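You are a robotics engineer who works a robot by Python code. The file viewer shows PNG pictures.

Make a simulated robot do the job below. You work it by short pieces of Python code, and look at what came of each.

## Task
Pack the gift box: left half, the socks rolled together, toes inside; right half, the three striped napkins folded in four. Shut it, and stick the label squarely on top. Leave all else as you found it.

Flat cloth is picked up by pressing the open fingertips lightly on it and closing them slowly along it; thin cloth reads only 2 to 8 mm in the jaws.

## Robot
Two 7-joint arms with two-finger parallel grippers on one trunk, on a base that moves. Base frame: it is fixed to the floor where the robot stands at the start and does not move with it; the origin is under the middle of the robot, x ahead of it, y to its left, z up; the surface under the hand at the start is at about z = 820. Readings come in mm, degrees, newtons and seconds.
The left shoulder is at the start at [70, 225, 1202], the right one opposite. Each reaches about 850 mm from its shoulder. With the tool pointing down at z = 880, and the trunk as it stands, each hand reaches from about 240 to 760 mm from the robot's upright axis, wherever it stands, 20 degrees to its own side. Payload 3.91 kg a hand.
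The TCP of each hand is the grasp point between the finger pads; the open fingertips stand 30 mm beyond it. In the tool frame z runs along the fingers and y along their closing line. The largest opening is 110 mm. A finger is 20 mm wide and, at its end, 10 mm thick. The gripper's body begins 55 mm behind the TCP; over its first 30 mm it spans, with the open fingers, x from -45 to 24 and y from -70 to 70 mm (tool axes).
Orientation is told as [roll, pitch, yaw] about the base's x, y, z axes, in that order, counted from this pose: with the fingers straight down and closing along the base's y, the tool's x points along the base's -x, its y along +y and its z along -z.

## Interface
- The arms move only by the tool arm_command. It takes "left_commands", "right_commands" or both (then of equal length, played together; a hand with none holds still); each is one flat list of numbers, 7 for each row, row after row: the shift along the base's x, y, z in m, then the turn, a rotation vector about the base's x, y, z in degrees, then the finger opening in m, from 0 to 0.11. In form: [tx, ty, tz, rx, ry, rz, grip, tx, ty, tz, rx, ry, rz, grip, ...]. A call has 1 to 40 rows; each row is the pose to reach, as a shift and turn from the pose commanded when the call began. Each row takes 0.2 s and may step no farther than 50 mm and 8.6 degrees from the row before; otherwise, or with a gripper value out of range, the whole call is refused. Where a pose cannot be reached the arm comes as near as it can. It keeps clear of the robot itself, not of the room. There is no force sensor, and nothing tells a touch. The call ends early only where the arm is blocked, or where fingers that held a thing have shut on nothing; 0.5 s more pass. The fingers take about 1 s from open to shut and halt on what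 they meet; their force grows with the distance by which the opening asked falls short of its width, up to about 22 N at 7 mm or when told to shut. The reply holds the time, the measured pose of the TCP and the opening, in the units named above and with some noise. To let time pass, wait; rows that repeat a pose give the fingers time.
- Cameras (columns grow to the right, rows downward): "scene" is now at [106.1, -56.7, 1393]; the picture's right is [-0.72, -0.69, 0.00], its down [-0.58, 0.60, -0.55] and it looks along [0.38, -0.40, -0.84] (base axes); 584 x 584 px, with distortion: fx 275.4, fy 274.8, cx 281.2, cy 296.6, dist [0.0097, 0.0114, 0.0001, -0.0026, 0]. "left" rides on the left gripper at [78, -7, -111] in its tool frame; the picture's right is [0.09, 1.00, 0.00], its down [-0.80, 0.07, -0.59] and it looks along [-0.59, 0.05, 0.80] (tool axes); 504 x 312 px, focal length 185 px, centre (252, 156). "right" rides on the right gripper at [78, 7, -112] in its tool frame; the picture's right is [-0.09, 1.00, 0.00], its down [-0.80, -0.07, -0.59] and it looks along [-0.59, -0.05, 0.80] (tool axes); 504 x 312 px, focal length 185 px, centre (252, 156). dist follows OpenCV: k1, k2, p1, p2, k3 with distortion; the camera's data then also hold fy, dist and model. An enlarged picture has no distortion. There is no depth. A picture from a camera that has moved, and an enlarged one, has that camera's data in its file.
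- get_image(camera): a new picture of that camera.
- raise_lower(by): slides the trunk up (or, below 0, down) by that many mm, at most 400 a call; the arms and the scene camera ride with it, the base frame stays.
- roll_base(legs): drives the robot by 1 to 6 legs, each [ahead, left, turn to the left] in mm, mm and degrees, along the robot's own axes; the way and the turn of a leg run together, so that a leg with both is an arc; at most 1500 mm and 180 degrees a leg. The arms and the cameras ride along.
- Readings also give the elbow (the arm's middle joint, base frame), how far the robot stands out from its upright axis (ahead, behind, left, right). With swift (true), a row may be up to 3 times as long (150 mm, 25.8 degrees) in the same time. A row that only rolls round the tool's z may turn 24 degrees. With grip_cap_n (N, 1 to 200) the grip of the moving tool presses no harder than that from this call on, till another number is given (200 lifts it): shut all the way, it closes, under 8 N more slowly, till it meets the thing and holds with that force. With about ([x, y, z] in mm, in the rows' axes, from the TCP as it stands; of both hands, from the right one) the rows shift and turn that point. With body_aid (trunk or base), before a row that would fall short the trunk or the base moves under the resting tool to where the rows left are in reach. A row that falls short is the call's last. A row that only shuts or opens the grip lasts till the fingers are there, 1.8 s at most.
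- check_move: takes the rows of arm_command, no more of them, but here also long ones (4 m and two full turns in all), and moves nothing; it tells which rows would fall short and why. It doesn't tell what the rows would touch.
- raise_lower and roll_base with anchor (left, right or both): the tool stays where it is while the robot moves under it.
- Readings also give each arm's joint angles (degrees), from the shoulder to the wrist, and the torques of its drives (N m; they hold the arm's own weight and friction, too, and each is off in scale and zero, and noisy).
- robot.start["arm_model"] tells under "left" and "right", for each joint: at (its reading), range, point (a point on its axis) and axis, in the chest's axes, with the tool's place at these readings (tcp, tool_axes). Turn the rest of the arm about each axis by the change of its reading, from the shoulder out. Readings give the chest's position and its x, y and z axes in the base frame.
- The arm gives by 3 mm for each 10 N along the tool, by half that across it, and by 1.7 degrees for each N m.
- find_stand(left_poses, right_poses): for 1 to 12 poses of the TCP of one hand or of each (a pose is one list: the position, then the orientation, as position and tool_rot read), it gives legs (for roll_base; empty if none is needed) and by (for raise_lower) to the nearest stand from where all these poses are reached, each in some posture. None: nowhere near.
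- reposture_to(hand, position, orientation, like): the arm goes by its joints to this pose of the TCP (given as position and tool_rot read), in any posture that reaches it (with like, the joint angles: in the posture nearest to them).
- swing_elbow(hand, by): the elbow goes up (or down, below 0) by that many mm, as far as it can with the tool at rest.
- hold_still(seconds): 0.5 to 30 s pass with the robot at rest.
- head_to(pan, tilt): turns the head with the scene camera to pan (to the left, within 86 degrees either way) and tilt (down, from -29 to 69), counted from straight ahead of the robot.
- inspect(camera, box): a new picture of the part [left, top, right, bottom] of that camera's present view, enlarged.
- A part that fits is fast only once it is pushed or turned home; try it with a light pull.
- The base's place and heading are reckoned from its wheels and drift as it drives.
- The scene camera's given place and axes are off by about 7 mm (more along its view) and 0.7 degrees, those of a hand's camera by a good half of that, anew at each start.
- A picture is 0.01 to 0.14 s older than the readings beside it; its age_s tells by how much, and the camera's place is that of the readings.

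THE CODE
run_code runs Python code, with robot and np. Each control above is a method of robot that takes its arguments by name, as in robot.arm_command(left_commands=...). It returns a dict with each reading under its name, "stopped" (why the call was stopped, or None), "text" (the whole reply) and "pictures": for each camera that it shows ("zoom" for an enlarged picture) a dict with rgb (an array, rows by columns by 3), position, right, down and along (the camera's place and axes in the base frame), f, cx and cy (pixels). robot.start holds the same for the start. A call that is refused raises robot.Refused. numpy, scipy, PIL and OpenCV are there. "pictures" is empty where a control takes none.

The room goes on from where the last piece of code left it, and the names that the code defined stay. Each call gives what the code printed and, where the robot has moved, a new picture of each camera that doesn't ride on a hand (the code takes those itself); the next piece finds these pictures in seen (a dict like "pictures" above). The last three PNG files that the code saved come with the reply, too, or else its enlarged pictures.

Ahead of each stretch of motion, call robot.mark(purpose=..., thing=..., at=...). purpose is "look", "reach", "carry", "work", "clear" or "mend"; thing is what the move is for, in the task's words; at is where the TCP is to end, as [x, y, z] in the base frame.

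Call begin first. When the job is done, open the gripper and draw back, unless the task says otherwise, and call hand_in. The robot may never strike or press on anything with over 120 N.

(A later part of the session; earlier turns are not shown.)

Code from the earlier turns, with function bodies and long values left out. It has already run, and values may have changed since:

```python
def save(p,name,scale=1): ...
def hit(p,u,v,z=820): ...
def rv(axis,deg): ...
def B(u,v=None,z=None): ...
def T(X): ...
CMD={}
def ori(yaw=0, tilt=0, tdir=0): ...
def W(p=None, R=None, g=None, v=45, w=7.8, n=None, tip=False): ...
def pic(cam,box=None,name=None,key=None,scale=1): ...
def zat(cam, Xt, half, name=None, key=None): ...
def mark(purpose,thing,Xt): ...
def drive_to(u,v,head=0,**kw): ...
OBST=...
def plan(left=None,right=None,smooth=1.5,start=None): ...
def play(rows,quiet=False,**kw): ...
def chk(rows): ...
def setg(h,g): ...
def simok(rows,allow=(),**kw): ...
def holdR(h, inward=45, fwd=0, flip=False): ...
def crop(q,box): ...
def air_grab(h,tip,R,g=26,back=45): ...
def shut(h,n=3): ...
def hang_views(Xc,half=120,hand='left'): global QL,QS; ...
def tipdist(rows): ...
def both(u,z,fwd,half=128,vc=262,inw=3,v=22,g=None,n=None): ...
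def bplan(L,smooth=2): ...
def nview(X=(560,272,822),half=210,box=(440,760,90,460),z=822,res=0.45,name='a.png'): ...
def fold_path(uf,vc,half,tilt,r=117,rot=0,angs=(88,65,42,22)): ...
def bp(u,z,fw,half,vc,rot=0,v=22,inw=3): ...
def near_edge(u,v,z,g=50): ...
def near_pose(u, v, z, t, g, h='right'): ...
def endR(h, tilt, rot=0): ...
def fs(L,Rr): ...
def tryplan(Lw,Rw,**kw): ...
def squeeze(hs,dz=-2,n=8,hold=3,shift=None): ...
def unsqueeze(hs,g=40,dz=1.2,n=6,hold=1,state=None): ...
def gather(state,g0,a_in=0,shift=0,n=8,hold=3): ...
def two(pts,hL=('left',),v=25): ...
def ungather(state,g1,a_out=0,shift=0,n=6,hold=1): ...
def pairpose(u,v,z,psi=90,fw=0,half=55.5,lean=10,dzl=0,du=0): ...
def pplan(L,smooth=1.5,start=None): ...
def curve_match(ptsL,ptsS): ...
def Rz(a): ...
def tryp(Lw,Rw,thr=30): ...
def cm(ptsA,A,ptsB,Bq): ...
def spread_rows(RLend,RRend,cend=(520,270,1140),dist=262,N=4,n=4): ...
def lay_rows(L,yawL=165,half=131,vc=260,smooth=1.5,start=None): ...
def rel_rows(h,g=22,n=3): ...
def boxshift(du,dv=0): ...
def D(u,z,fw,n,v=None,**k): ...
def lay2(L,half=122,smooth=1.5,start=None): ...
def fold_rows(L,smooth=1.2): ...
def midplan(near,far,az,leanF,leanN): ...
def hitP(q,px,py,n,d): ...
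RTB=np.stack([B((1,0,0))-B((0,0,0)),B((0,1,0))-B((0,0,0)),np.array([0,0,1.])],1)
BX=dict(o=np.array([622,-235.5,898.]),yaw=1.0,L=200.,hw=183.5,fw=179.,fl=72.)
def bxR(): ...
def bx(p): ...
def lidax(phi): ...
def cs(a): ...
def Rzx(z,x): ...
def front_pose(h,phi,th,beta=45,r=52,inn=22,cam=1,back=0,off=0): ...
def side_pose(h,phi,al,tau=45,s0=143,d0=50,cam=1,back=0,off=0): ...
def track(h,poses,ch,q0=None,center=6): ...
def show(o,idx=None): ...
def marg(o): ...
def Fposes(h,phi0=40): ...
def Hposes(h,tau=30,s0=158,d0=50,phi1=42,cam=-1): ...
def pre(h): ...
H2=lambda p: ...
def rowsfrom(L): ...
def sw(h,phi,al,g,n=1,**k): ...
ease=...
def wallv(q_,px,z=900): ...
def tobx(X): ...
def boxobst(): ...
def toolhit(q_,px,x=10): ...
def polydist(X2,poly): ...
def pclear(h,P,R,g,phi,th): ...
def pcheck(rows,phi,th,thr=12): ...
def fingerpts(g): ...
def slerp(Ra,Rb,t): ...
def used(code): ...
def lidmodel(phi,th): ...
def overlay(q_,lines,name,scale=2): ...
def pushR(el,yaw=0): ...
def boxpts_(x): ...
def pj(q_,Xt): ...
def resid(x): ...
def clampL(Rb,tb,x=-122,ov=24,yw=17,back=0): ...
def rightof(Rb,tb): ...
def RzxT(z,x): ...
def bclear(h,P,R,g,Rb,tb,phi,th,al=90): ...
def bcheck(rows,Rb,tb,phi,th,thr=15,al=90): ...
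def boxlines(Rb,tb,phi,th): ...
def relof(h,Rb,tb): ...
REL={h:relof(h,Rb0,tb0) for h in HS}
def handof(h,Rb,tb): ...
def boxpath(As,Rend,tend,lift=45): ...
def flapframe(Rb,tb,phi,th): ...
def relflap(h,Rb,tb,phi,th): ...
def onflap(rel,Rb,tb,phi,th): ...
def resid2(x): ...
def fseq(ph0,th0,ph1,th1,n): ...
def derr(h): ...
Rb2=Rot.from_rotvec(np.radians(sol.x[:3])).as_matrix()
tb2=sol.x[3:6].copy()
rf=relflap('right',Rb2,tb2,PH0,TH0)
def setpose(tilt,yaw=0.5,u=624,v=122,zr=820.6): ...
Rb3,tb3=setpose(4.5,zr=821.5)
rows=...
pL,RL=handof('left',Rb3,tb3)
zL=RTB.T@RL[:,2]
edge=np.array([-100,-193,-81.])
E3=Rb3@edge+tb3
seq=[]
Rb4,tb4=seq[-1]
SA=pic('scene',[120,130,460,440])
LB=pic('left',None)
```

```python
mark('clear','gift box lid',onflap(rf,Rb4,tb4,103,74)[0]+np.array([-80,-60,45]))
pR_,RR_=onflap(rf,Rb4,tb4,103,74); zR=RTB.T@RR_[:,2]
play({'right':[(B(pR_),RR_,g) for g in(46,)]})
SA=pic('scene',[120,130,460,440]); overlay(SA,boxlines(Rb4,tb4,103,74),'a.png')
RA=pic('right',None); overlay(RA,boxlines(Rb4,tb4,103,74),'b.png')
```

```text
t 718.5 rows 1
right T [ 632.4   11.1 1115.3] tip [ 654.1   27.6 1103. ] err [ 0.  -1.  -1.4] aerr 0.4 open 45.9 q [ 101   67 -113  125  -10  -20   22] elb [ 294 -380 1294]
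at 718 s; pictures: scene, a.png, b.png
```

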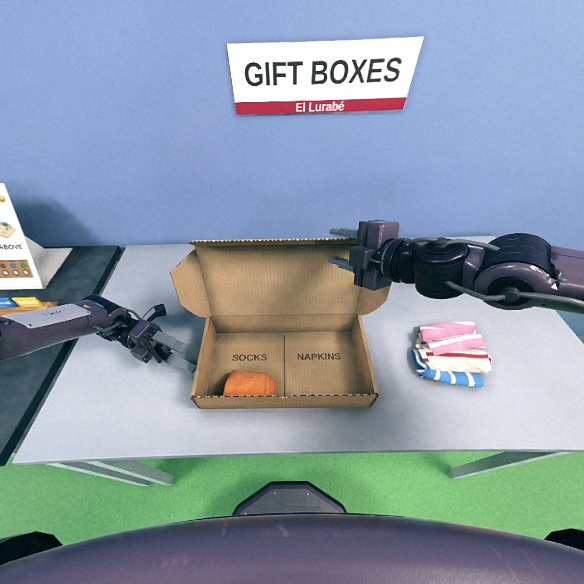

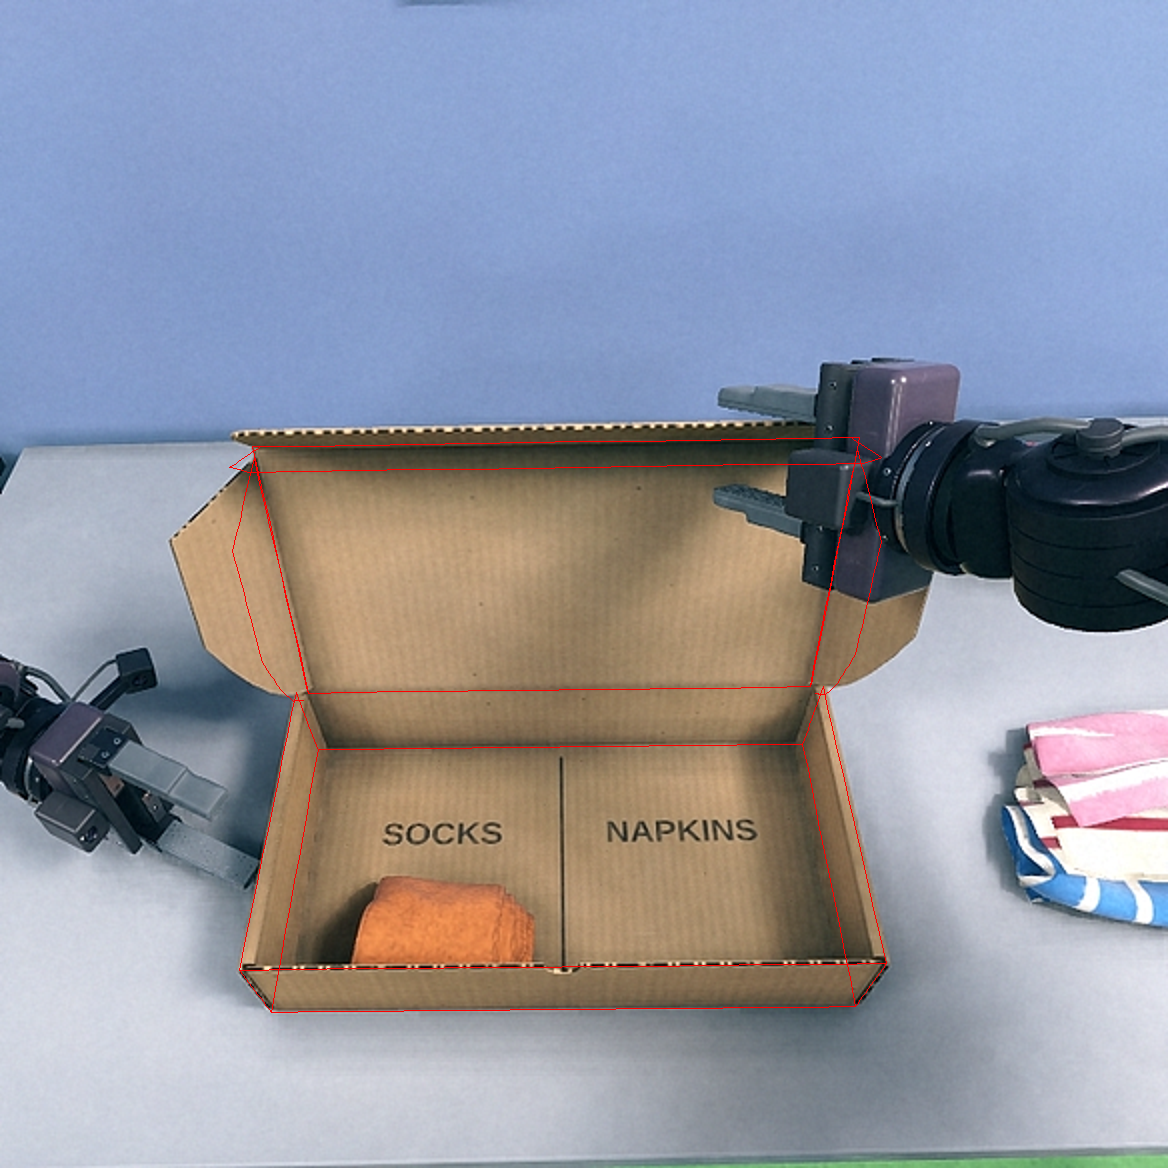

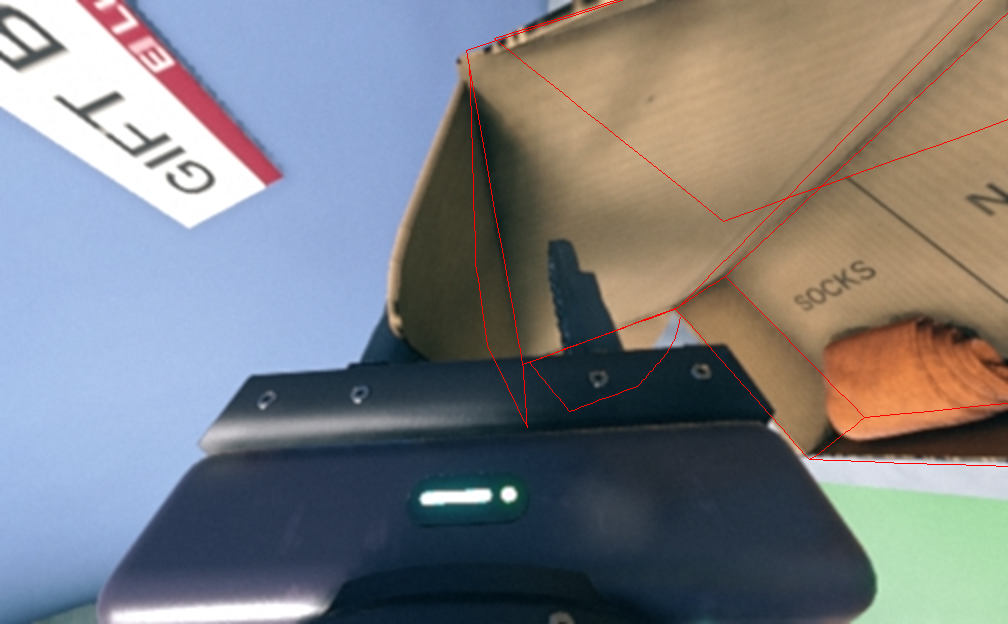

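```python
play({'right':[(B(pR_),RR_,70)]+[(B(pR_-zR*d),RR_,76) for d in(20,55,95)]})
SA=pic('scene',[120,130,460,440]); overlay(SA,boxlines(Rb4,tb4,103,56),'a.png')
RA=pic('right',None); overlay(RA,boxlines(Rb4,tb4,103,56),'b.png')
```

```text
t 720.6 rows 4
right T [ 561.2  -42.8 1155.5] tip [ 583.   -26.1 1143.3] err [-2.4 -1.9  0.2] aerr 0.4 open 76.0 q [ 106   89 -109  140  -22  -13   21] elb [ 183 -412 1276]
at 721 s; pictures: scene, a.png, b.png
```

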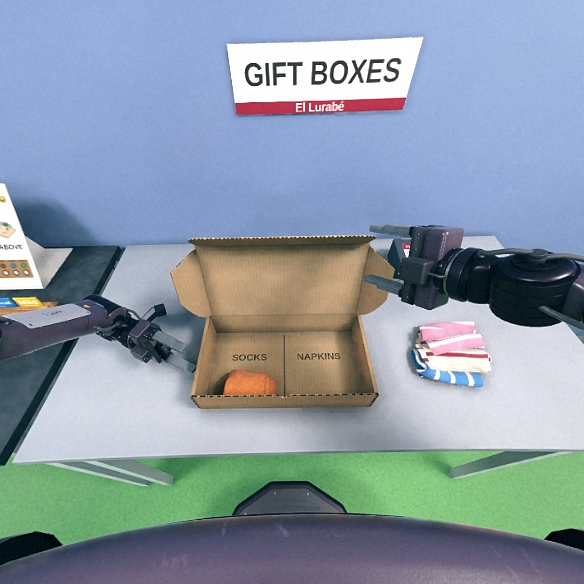

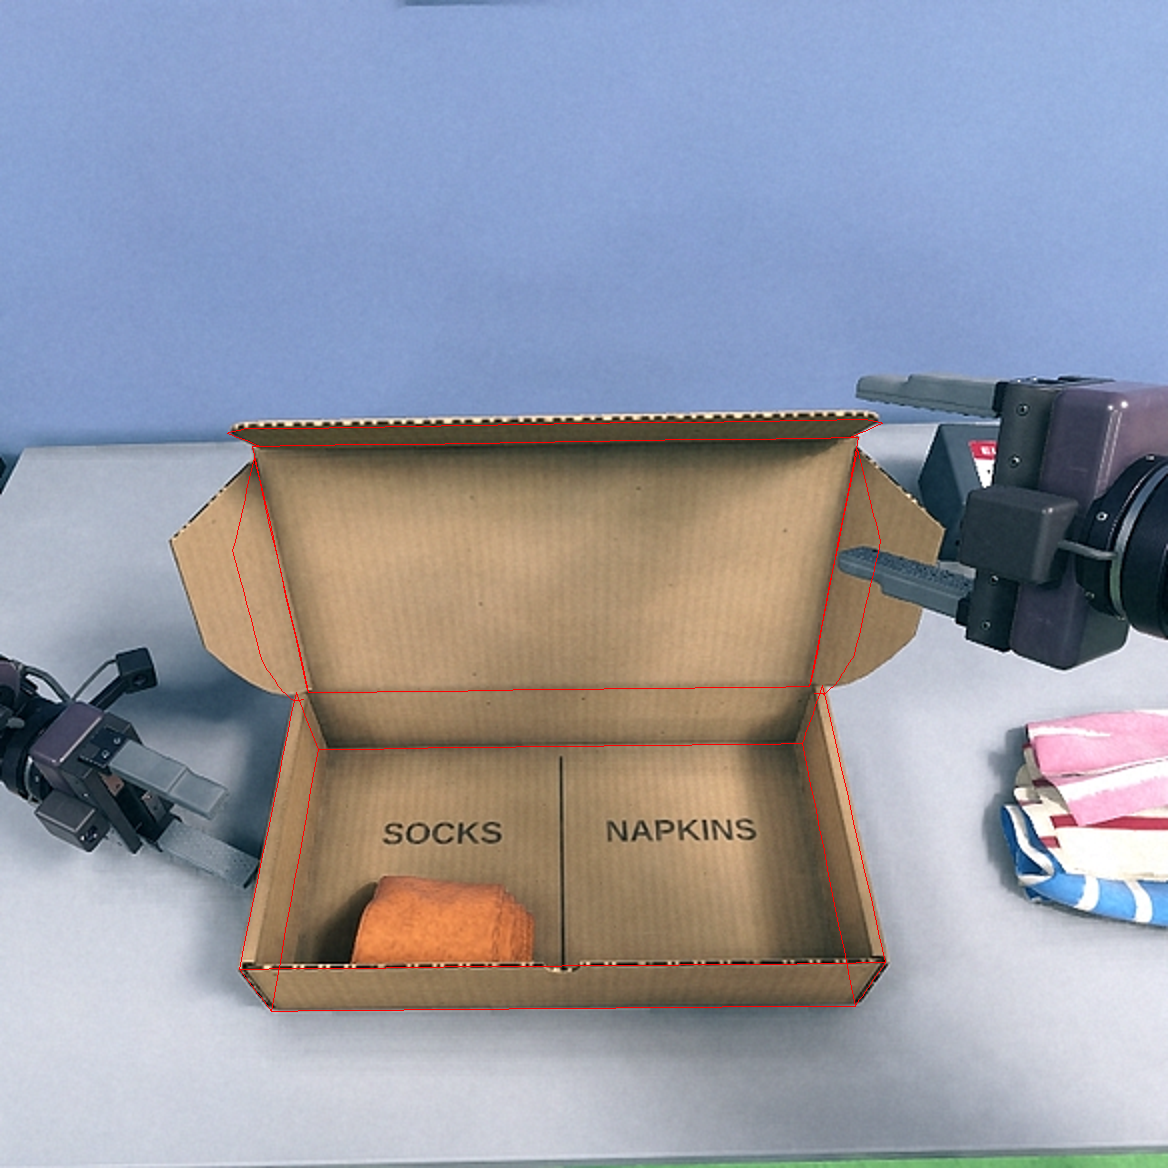

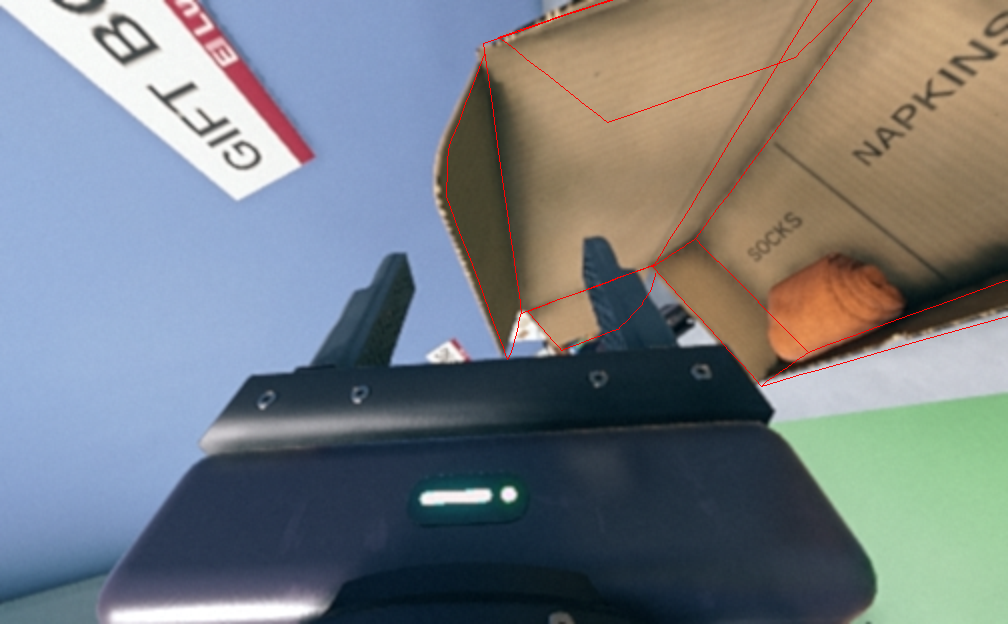

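```python
BX['o']=tb4.copy();BX['yaw']=0.5
def boxobst():
    o=BX['o']
    OBST['wallL']=([o[0]-203,o[1]+184,818],[o[0]+2,o[1]+195,900]);OBST['wallR']=([o[0]-201,o[1]-195,818],[o[0]+4,o[1]-184,900])
    OBST['wallF']=([o[0]-203,o[1]-195,818],[o[0]-197,o[1]+195,900]);OBST['wallB']=([o[0]-3,o[1]-195,818],[o[0]+4,o[1]+195,900])
boxobst()
RLd=ori(270,6,0)
Lw=[W(np.array([505,375,975.]),slerp(CMD['left'][1],RLd,0.3),96),W(np.array([470,290,1000.]),slerp(CMD['left'][1],RLd,0.75),92),W(np.array([470,215,935.]),RLd,90,tip=True)]
Rw=[W(np.array([520,-130,1130.]),slerp(CMD['right'][1],holdR('right',12,8),0.5),60),W(np.array([545,-290,985.]),holdR('right',12,8),40,tip=True)]
rows=plan(Lw,Rw)
bcheck(rows,Rb4,tb4,103,54,25,al=56)
simok(rows,thr=25)
mark('mend','socks: back from the front wall',(470,215,865))
play(rows)
LA=pic('left',None,'a.png',scale=2)
RA=pic('right',None,'b.png',scale=2)
SA=pic('scene',[200,330,300,430],'c.png')
```

```text
left 0 {('finger', 'table'): 18, ('finger', 'wL'): 21, ('body', 'table'): 15}
left rows 19 ikerr 0.0 qmin [  59   33 -125   53  -79  -16  -75] qmax [ 97  86 -74 132 -29 100  86] 
   near {('finger', 'table'): (18, 0), ('finger', 'wallL'): (19, 0), ('body', 'table'): (17, 0)}
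right rows 19 ikerr 0.0 qmin [  95   82 -106   98  -77  -12   17] qmax [106  93 -91 139 -24  10  37] 
   near {}
t 725.6 rows 19
left T [466.8 213.8 965.3] tip [470.  213.8 935.5] err [-0.  -1.2  0.5] aerr 0.2 open 89.6 q [ 87  35 -96 120 -84 -12  84] elb [ 405  497 1261]
right T [ 540.5 -297.6 1013.2] tip [ 544.6 -291.3  984.2] err [-0.4 -1.4 -0.9] aerr 0.2 open 40.0 q [ 106   82 -108  100  -76   11   18] elb [ 218 -407 1286]
at 726 s; pictures: scene, a.png, b.png, c.png
```

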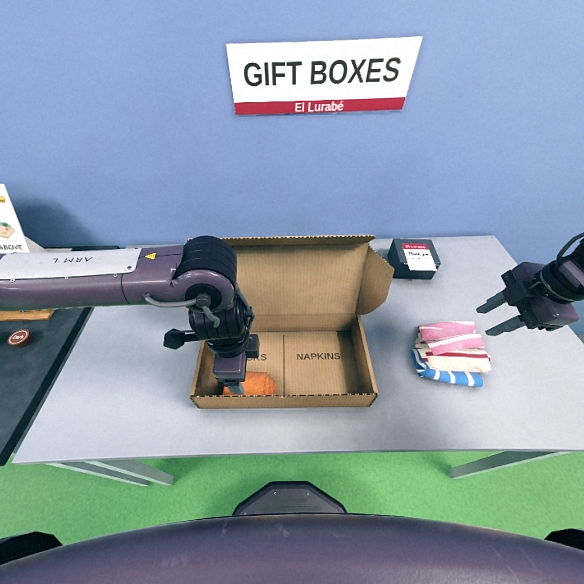

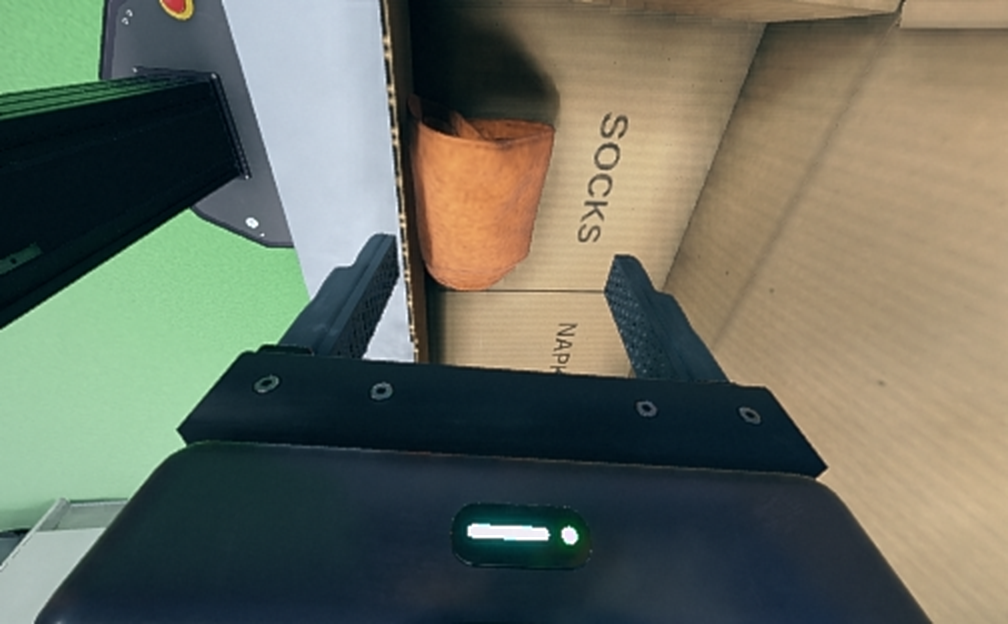

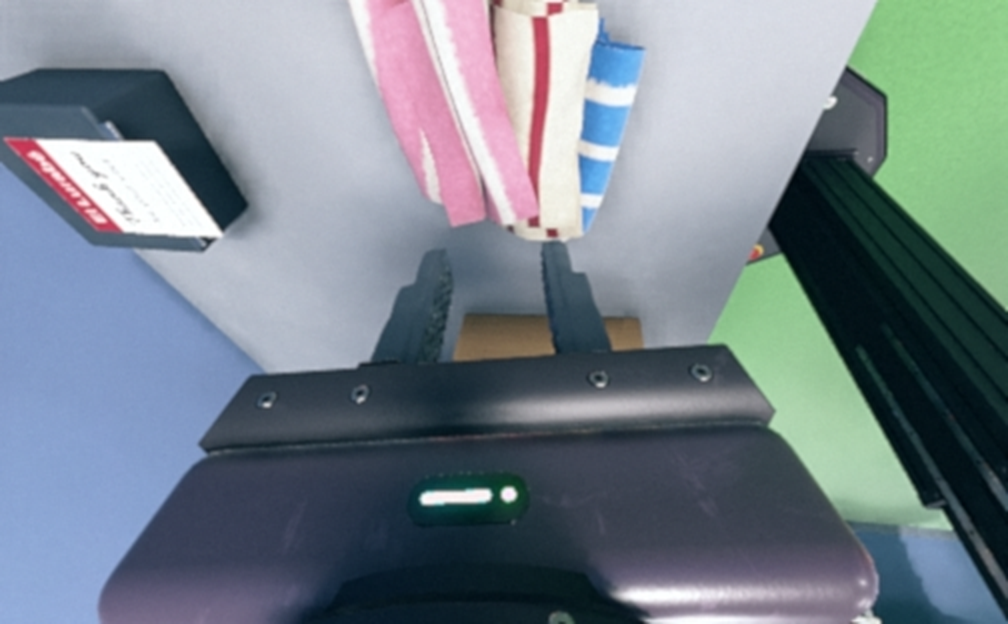

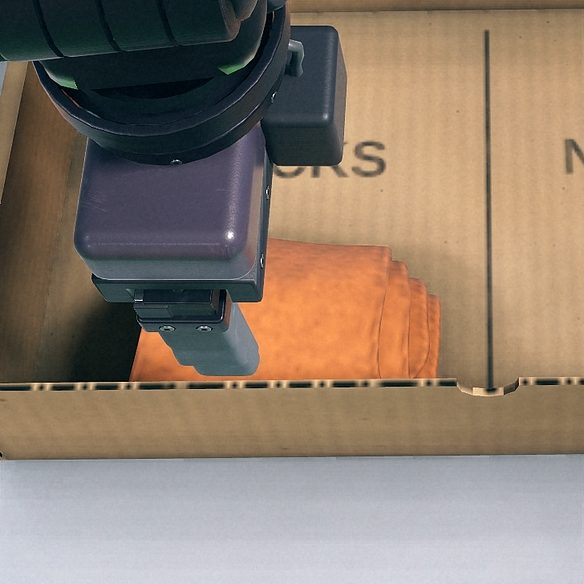

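```python
for nm,px,z in [('wall top',(398,160),899.5),('wall top2',(409,280),899.5),('roll near',(415,200),845),('roll near2',(424,250),845),('roll far',(541,200),845),('roll far2',(553,130),845),('cuff end',(480,135),860),('other end',(478,288),850)]:
    print(nm,T(hit(LA,*H2(px),z)).round(1))
q_=pic('left',[170,30,330,160],'a.png',scale=2)
```

```text
wall top [425.3 243.7 899.5]
wall top2 [426.  182.3 899.5]
roll near [425.6 206.2 845. ]
roll near2 [429.6 172.3 845. ]
roll far [504.2 210.2 845. ]
roll far2 [505.2 250.9 845. ]
cuff end [462.8 248.5 860. ]
other end [466.7 146.1 850. ]
at 726 s; pictures: a.png
```

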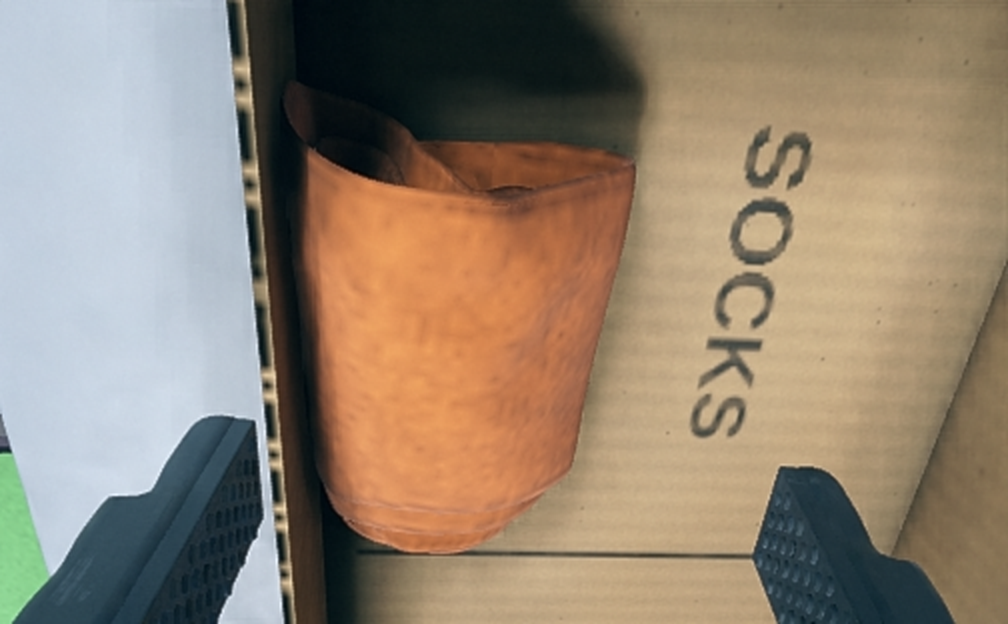

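```python
Rv=ori(270,0,0)
c=lambda padu,z,v=205:np.array([padu+45,v,z])
rows=plan([W(c(445,900),Rv,90,tip=True,n=2),W(c(444,862),Rv,90,tip=True,n=2),W(c(447,848),Rv,90,tip=True,n=2),W(c(458,838),Rv,90,tip=True,n=2),W(c(478,834),Rv,90,tip=True,n=3)],None,smooth=0.7)
print([T(P).round().tolist() for P,R,g in rows['left']])
bcheck(rows,Rb4,tb4,103,54,6,al=56)
if chk(rows) is True: play(rows)
LA=pic('left',None,'a.png',scale=2)
SA=pic('scene',[190,320,300,430],'c.png')
```

```text
[[474.0, 212.0, 954.0], [485.0, 207.0, 937.0], [490.0, 205.0, 919.0], [489.0, 205.0, 901.0], [490.0, 205.0, 888.0], [491.0, 205.0, 882.0], [495.0, 205.0, 876.0], [500.0, 205.0, 871.0], [506.0, 205.0, 867.0], [512.0, 205.0, 866.0], [519.0, 205.0, 865.0], [523.0, 205.0, 864.0]]
left 3 {('finger', 'wF'): 4}
left 4 {('finger', 'wF'): 5}
t 728.4 rows 12
left T [521.4 202.5 868.4] tip [520.7 202.6 838.4] err [-1.6 -2.5  4.4] aerr 1.4 open 90.8 q [  85   24 -111   94  -68   -5   68] elb [ 429  447 1245]
at 729 s; pictures: scene, a.png, c.png
```

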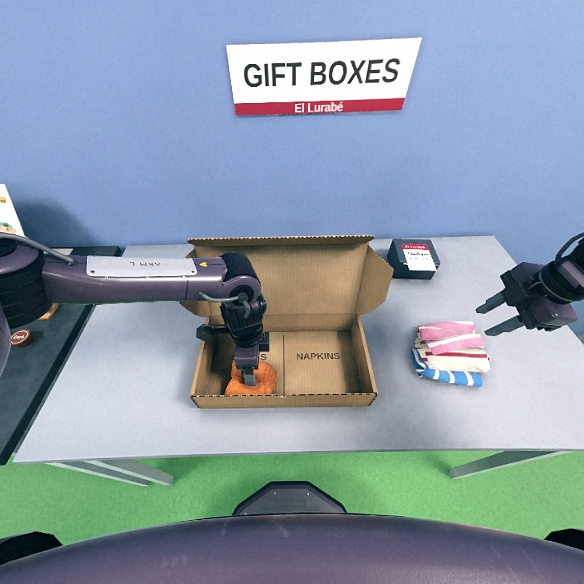

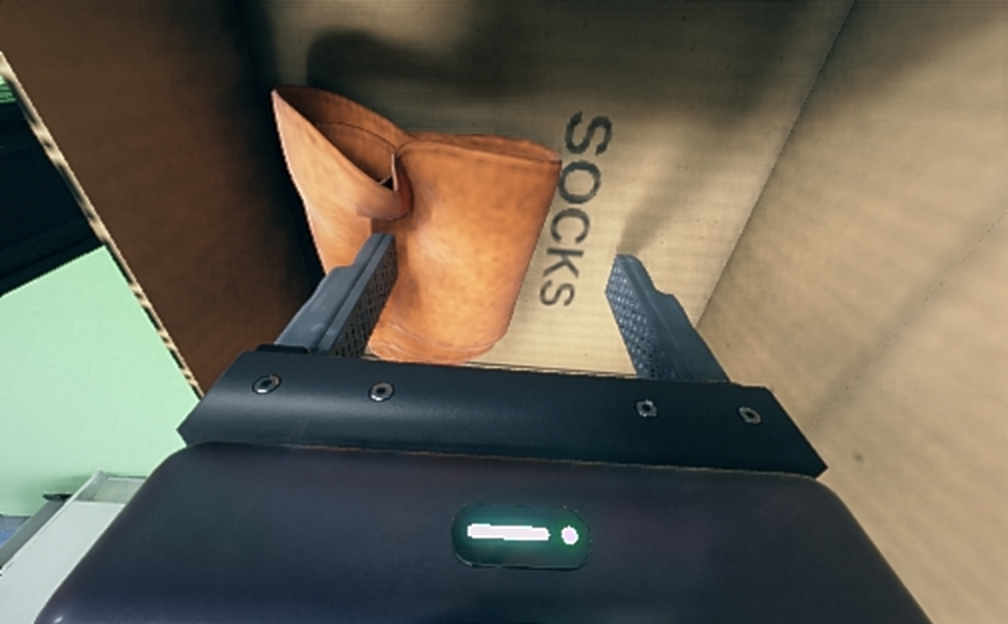

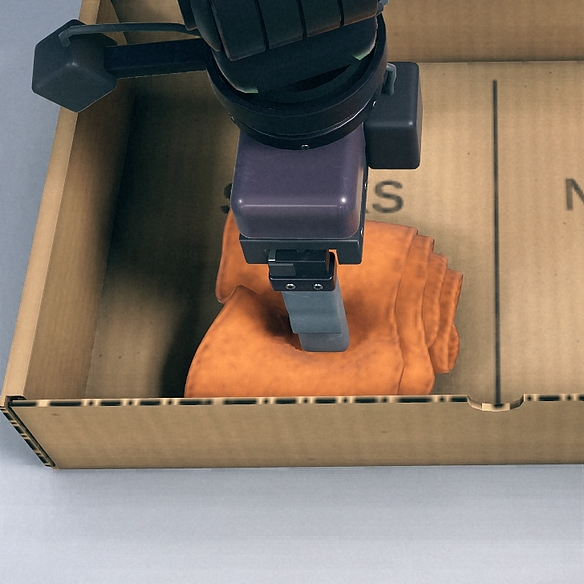

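```python
rows=plan([W(c(480,865),Rv,90,tip=True,n=2),W(c(470,925),Rv,90,tip=True,n=2)],None,smooth=0.7)
play(rows)
LA=pic('left',[150,20,350,170],'a.png',scale=2)
SA=pic('scene',[190,320,300,430],'c.png')
RA=pic('right',None)
```

```text
t 730.1 rows 5
left T [515.  203.6 955.7] tip [515.  203.8 925.7] err [ 0.  -1.4  0.7] aerr 0.4 open 89.6 q [ 100   27 -112  106  -71    3   77] elb [ 422  460 1315]
at 730 s; pictures: scene, a.png, c.png
```

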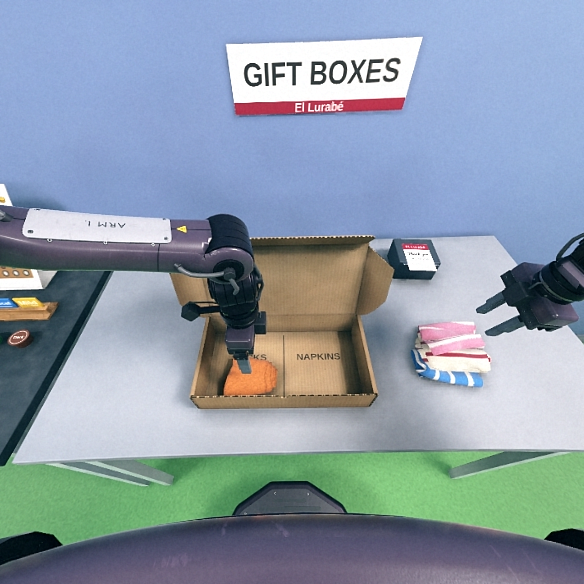

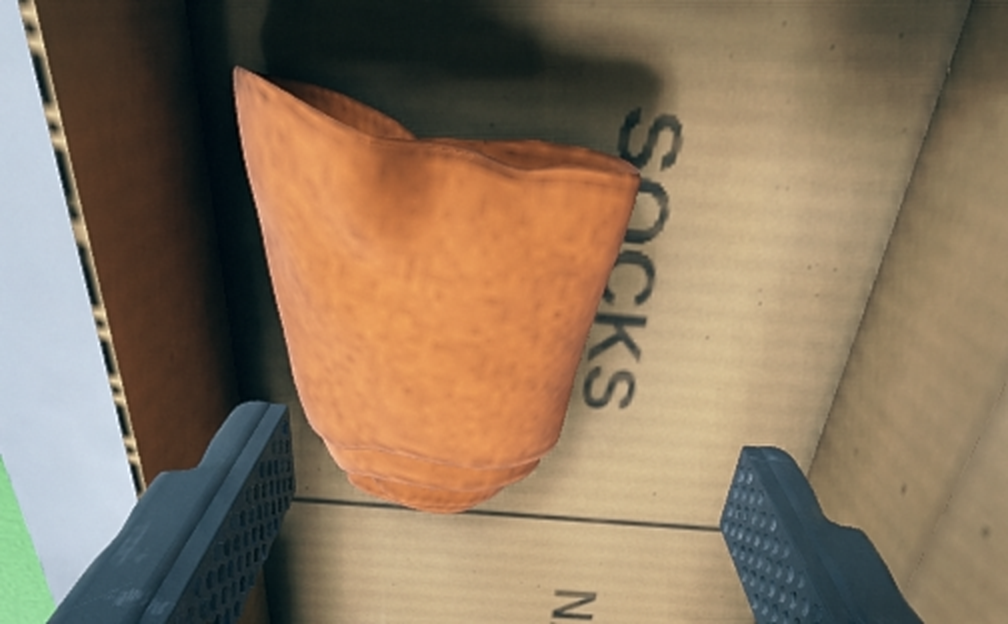

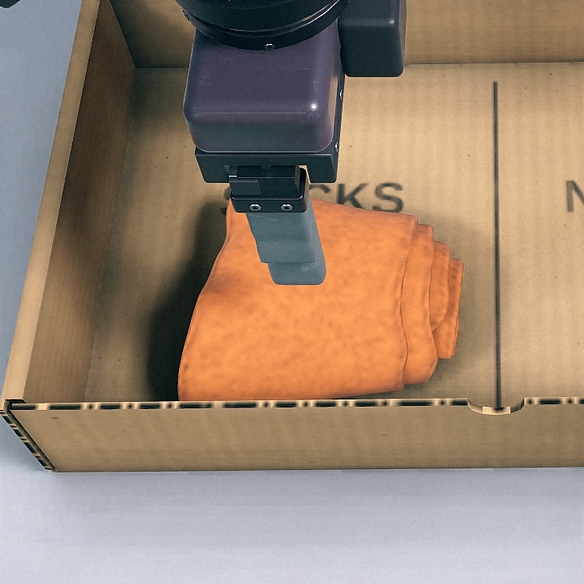

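```python
for nm,px,z in [('wall top',(85,240),899.5),('floor corner',(228,330),823),('roll near',(280,330),842),('roll near L',(237,70),850),('roll near R',(305,420),842),('roll far',(590,320),840),('roll far L',(638,177),840),('roll far R',(557,440),840),('end',(440,512),845)]:
    print(nm,T(hit(LA,*H2(px),z)).round(1))
print(cm([H2((400,138)),H2((330,122))],LA,[(180,370),(195,310),(210,270),(227,235),(230,205)],SA))
print(cm([H2((400,455)),H2((470,466)),H2((350,447))],LA,[(400,390),(407,355),(402,300),(408,255),(416,218)],SA))
SB=pic('scene',[150,220,420,440]); overlay(SB,boxlines(Rb4,tb4,103,54),'a.png')
```

```text
wall top [426.1 233.1 899.5]
floor corner [426.1 188.1 823. ]
roll near [447.9 196.6 842. ]
roll near L [445.7 261.2 850. ]
roll near R [453.1 168.3 842. ]
roll far [538.1 206.8 840. ]
roll far L [545.2 245.4 840. ]
roll far R [533.2 167.4 840. ]
end [496.7 139.8 845. ]
(199.75, 68.75) (array([486. , 252.8, 867.7]), [0.1, 0.1])
(164.75, 60.75) (array([471.2, 255. , 871.4]), [0.0, 0.0])
[array([486. , 252.8, 867.7]), array([471.2, 255. , 871.4])]
(199.75, 227.25) (array([484.9, 167.4, 858.2]), [0.1, 0.1])
(234.75, 232.75) (array([506.1, 165.4, 858.2]), [0.0, 0.0])
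(174.75, 223.25) (array([469. , 166. , 853.1]), [0.1, 0.1])
[array([484.9, 167.4, 858.2]), array([506.1, 165.4, 858.2]), array([469. , 166. , 853.1])]
at 730 s; pictures: a.png
```

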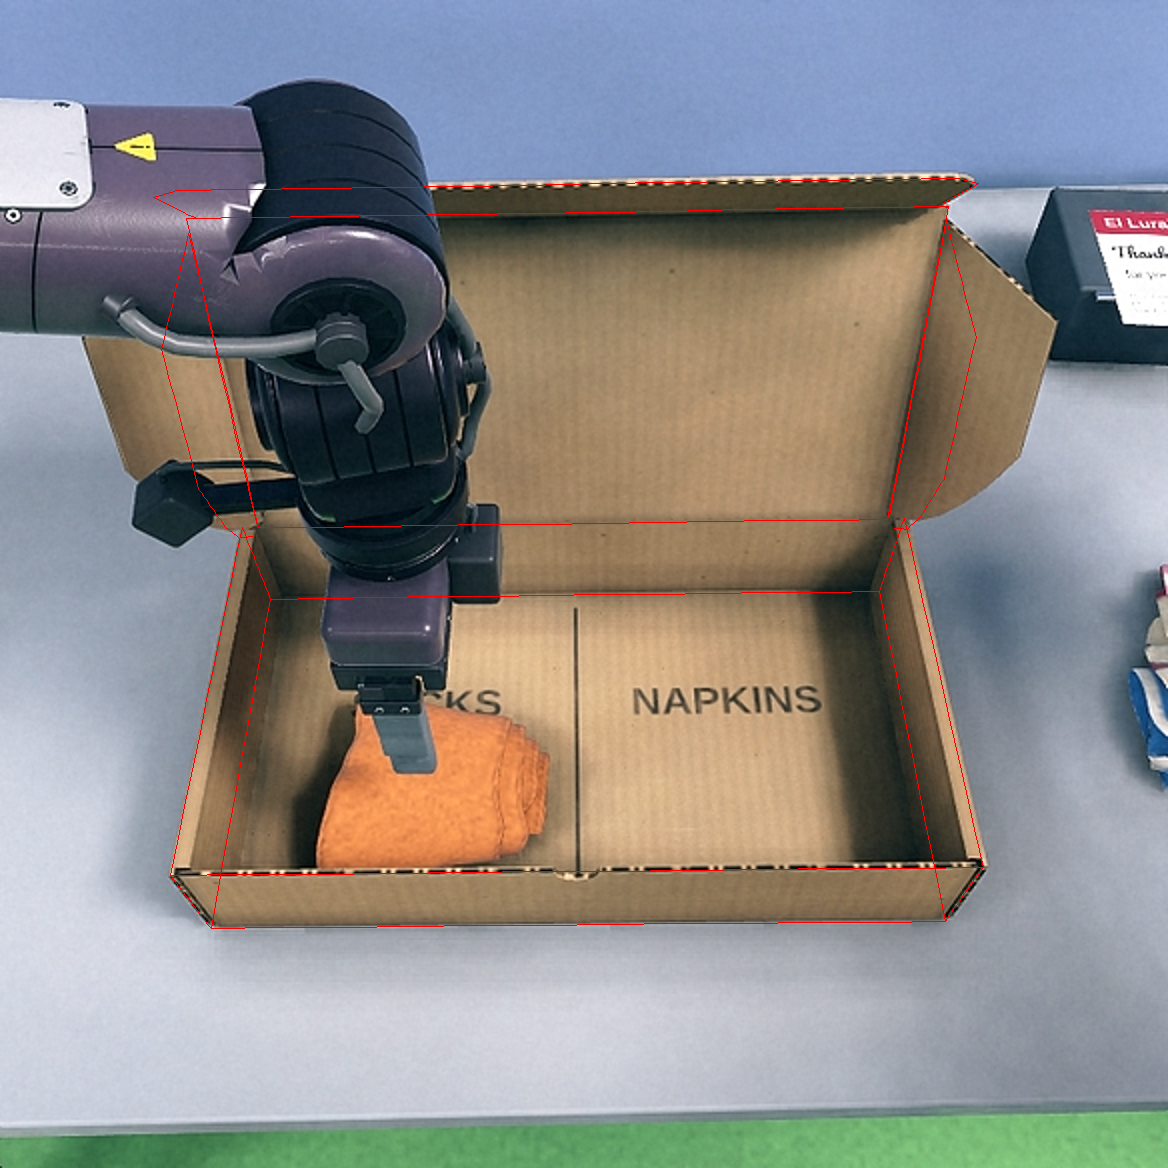

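```python
Rv=ori(272,0,0)
rows=plan([W(np.array([496,203,880.]),Rv,100,tip=True,n=2),W(np.array([495.5,203,826.5]),Rv,100,tip=True,n=3)],None,smooth=0.7)
bcheck(rows,Rb4,tb4,103,54,4,al=56)
play(rows)
P_=CMD['left'][0]
play({'left':[(P_,Rv,g) for g in(90,80,70,60,52,52)]},grip_cap_n=10)
LA=pic('left',[150,20,350,190],'a.png',scale=2)
SA=pic('scene',[190,320,300,430],'c.png')
```

```text
left 5 {('finger', 'floor'): 3}
t 731.7 rows 6
left T [495.8 202.  856.9] tip [495.6 202.1 826.9] err [ 0.3 -1.   0.4] aerr 0.5 open 99.8 q [  88   24 -118  100  -62   -6   76] elb [ 430  446 1259]
t 735.9 rows 6
left T [495.5 201.3 857.4] tip [495.4 201.4 827.4] err [ 0.  -1.7  0.9] aerr 0.4 open 51.1 q [  88   24 -118  101  -62   -7   77] elb [ 430  446 1258]
at 736 s; pictures: scene, a.png, c.png
```

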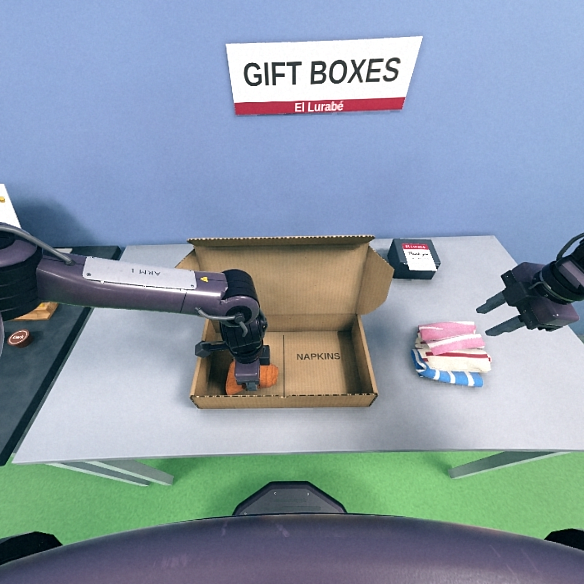

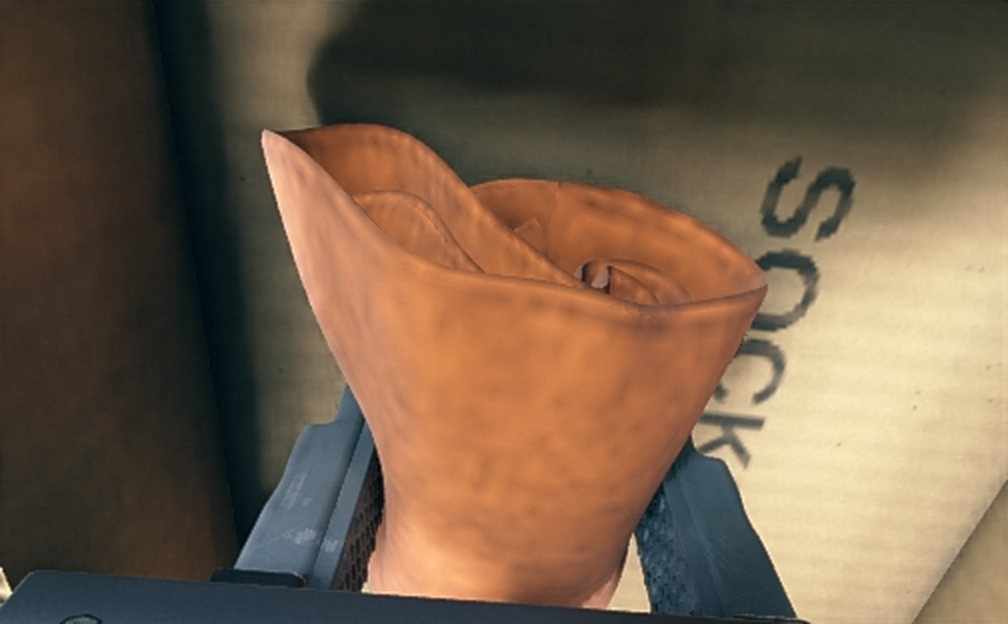

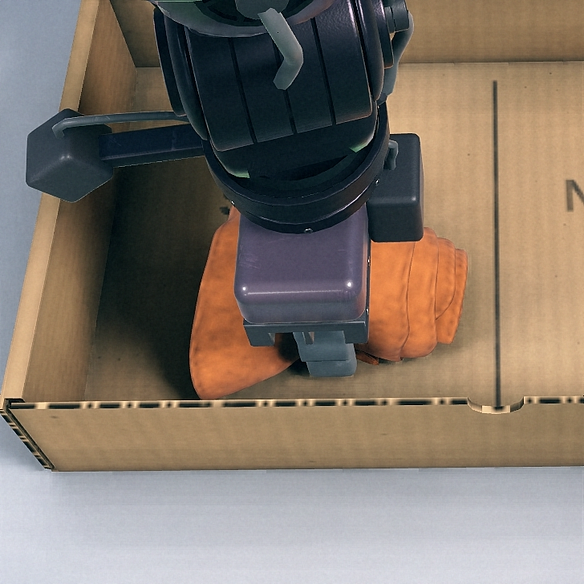

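```python
mark('mend','socks: to the middle of the left half',(517,217,857))
setg('left',52)
rows=plan([W(np.array([506,210,829.]),Rv,52,tip=True,n=2),W(np.array([517,218,826.5]),Rv,52,tip=True,n=2)],None,smooth=0.6)
play(rows)
P_=CMD['left'][0]
play({'left':[(P_,Rv,g) for g in(60,70,82,92)]},grip_cap_n=200)
mark('clear','socks',(500,200,985))
rows=plan([W(np.array([515,218,880.]),Rv,92,tip=True,n=2),W(np.array([500,212,950.]),Rv,92,tip=True,n=2)],None,smooth=0.7)
play(rows)
LA=pic('left',[150,20,350,170],'a.png',scale=2)
SA=pic('scene',[190,320,300,430],'c.png')
```

```text
t 737.4 rows 5
left T [517.1 216.2 857.6] tip [517.  216.3 827.6] err [ 0.1 -1.8  1.1] aerr 0.3 open 51.1 q [  89   25 -118   97  -62   -5   72] elb [ 427  452 1260]
t 748.3 rows 4
left T [517.  216.9 857.6] tip [516.9 216.9 827.6] err [-0.  -1.1  1.1] aerr 0.3 open 92.1 q [  89   26 -118   98  -62   -5   72] elb [ 427  454 1260]
t 749.8 rows 5
left T [500.2 210.6 980.7] tip [500.1 210.6 950.7] err [ 0.2 -1.4  0.7] aerr 0.2 open 92.1 q [ 105   29 -114  112  -70    6   82] elb [ 412  471 1340]
at 750 s; pictures: scene, a.png, c.png
```

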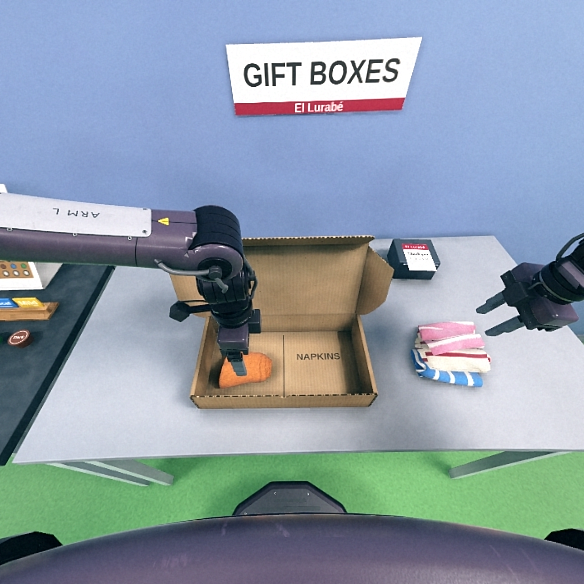

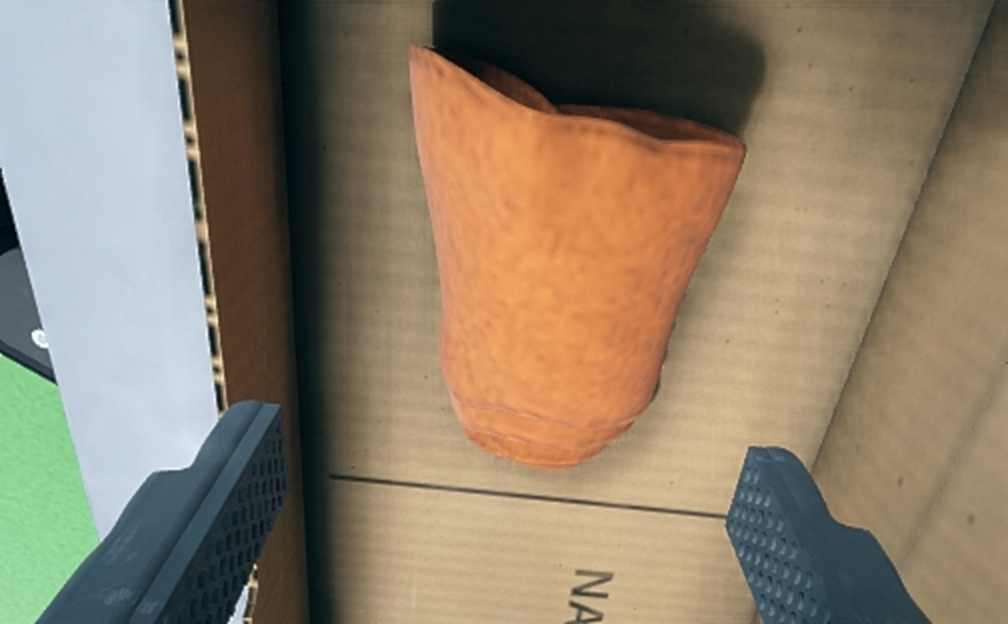

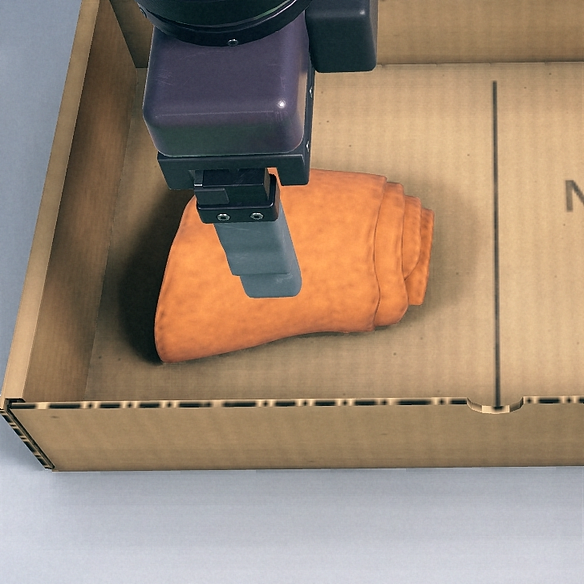

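```python
PA=zat('scene',(560,-265,835),125,'a.png'); save(PA,'a.png',2)
PB=pic('right',[160,0,340,125],'b.png',scale=2)
```

```text
at 750 s; pictures: a.png, b.png
```

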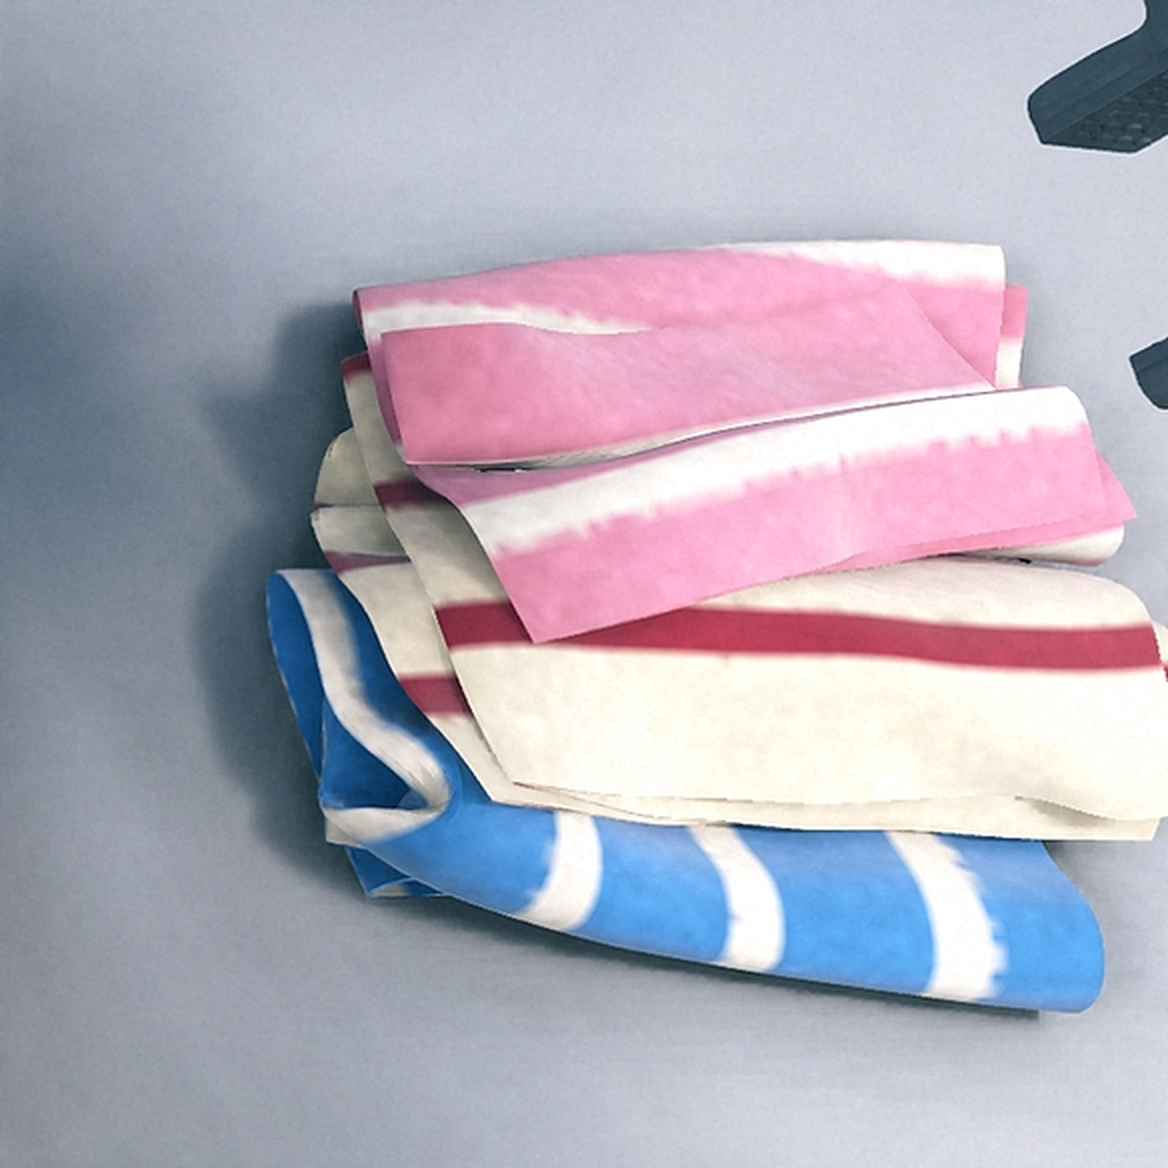

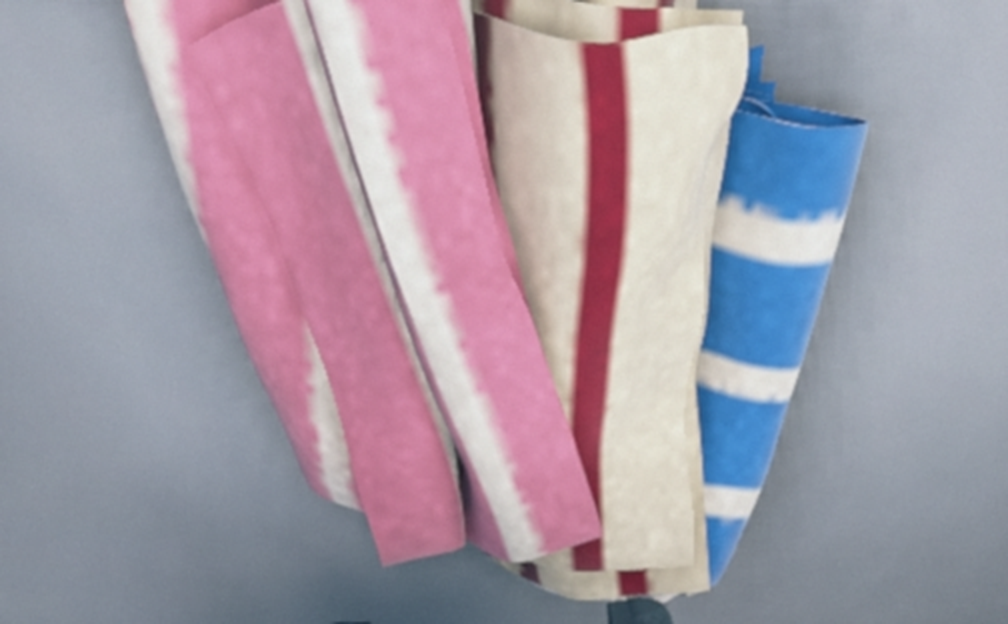

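```python
mark('mend','pink napkin: pick up from the pile',(540,-260,890))
drive_to(100,-115,0.5)
setg('left',92);setg('right',40)
SB=pic('scene',[90,220,470,440]); overlay(SB,boxlines(Rb4,tb4,103,54),'a.png')
PC=zat('scene',(560,-265,835),125,'b.png'); save(PC,'b.png',2)
PD=pic('right',None,'c.png',scale=2)
```

```text
base [  98.2 -112.     0. ] 0.4 None [500.0, 260.0, 420.0, 580.0]
at 752 s; pictures: scene, a.png, b.png, c.png
```

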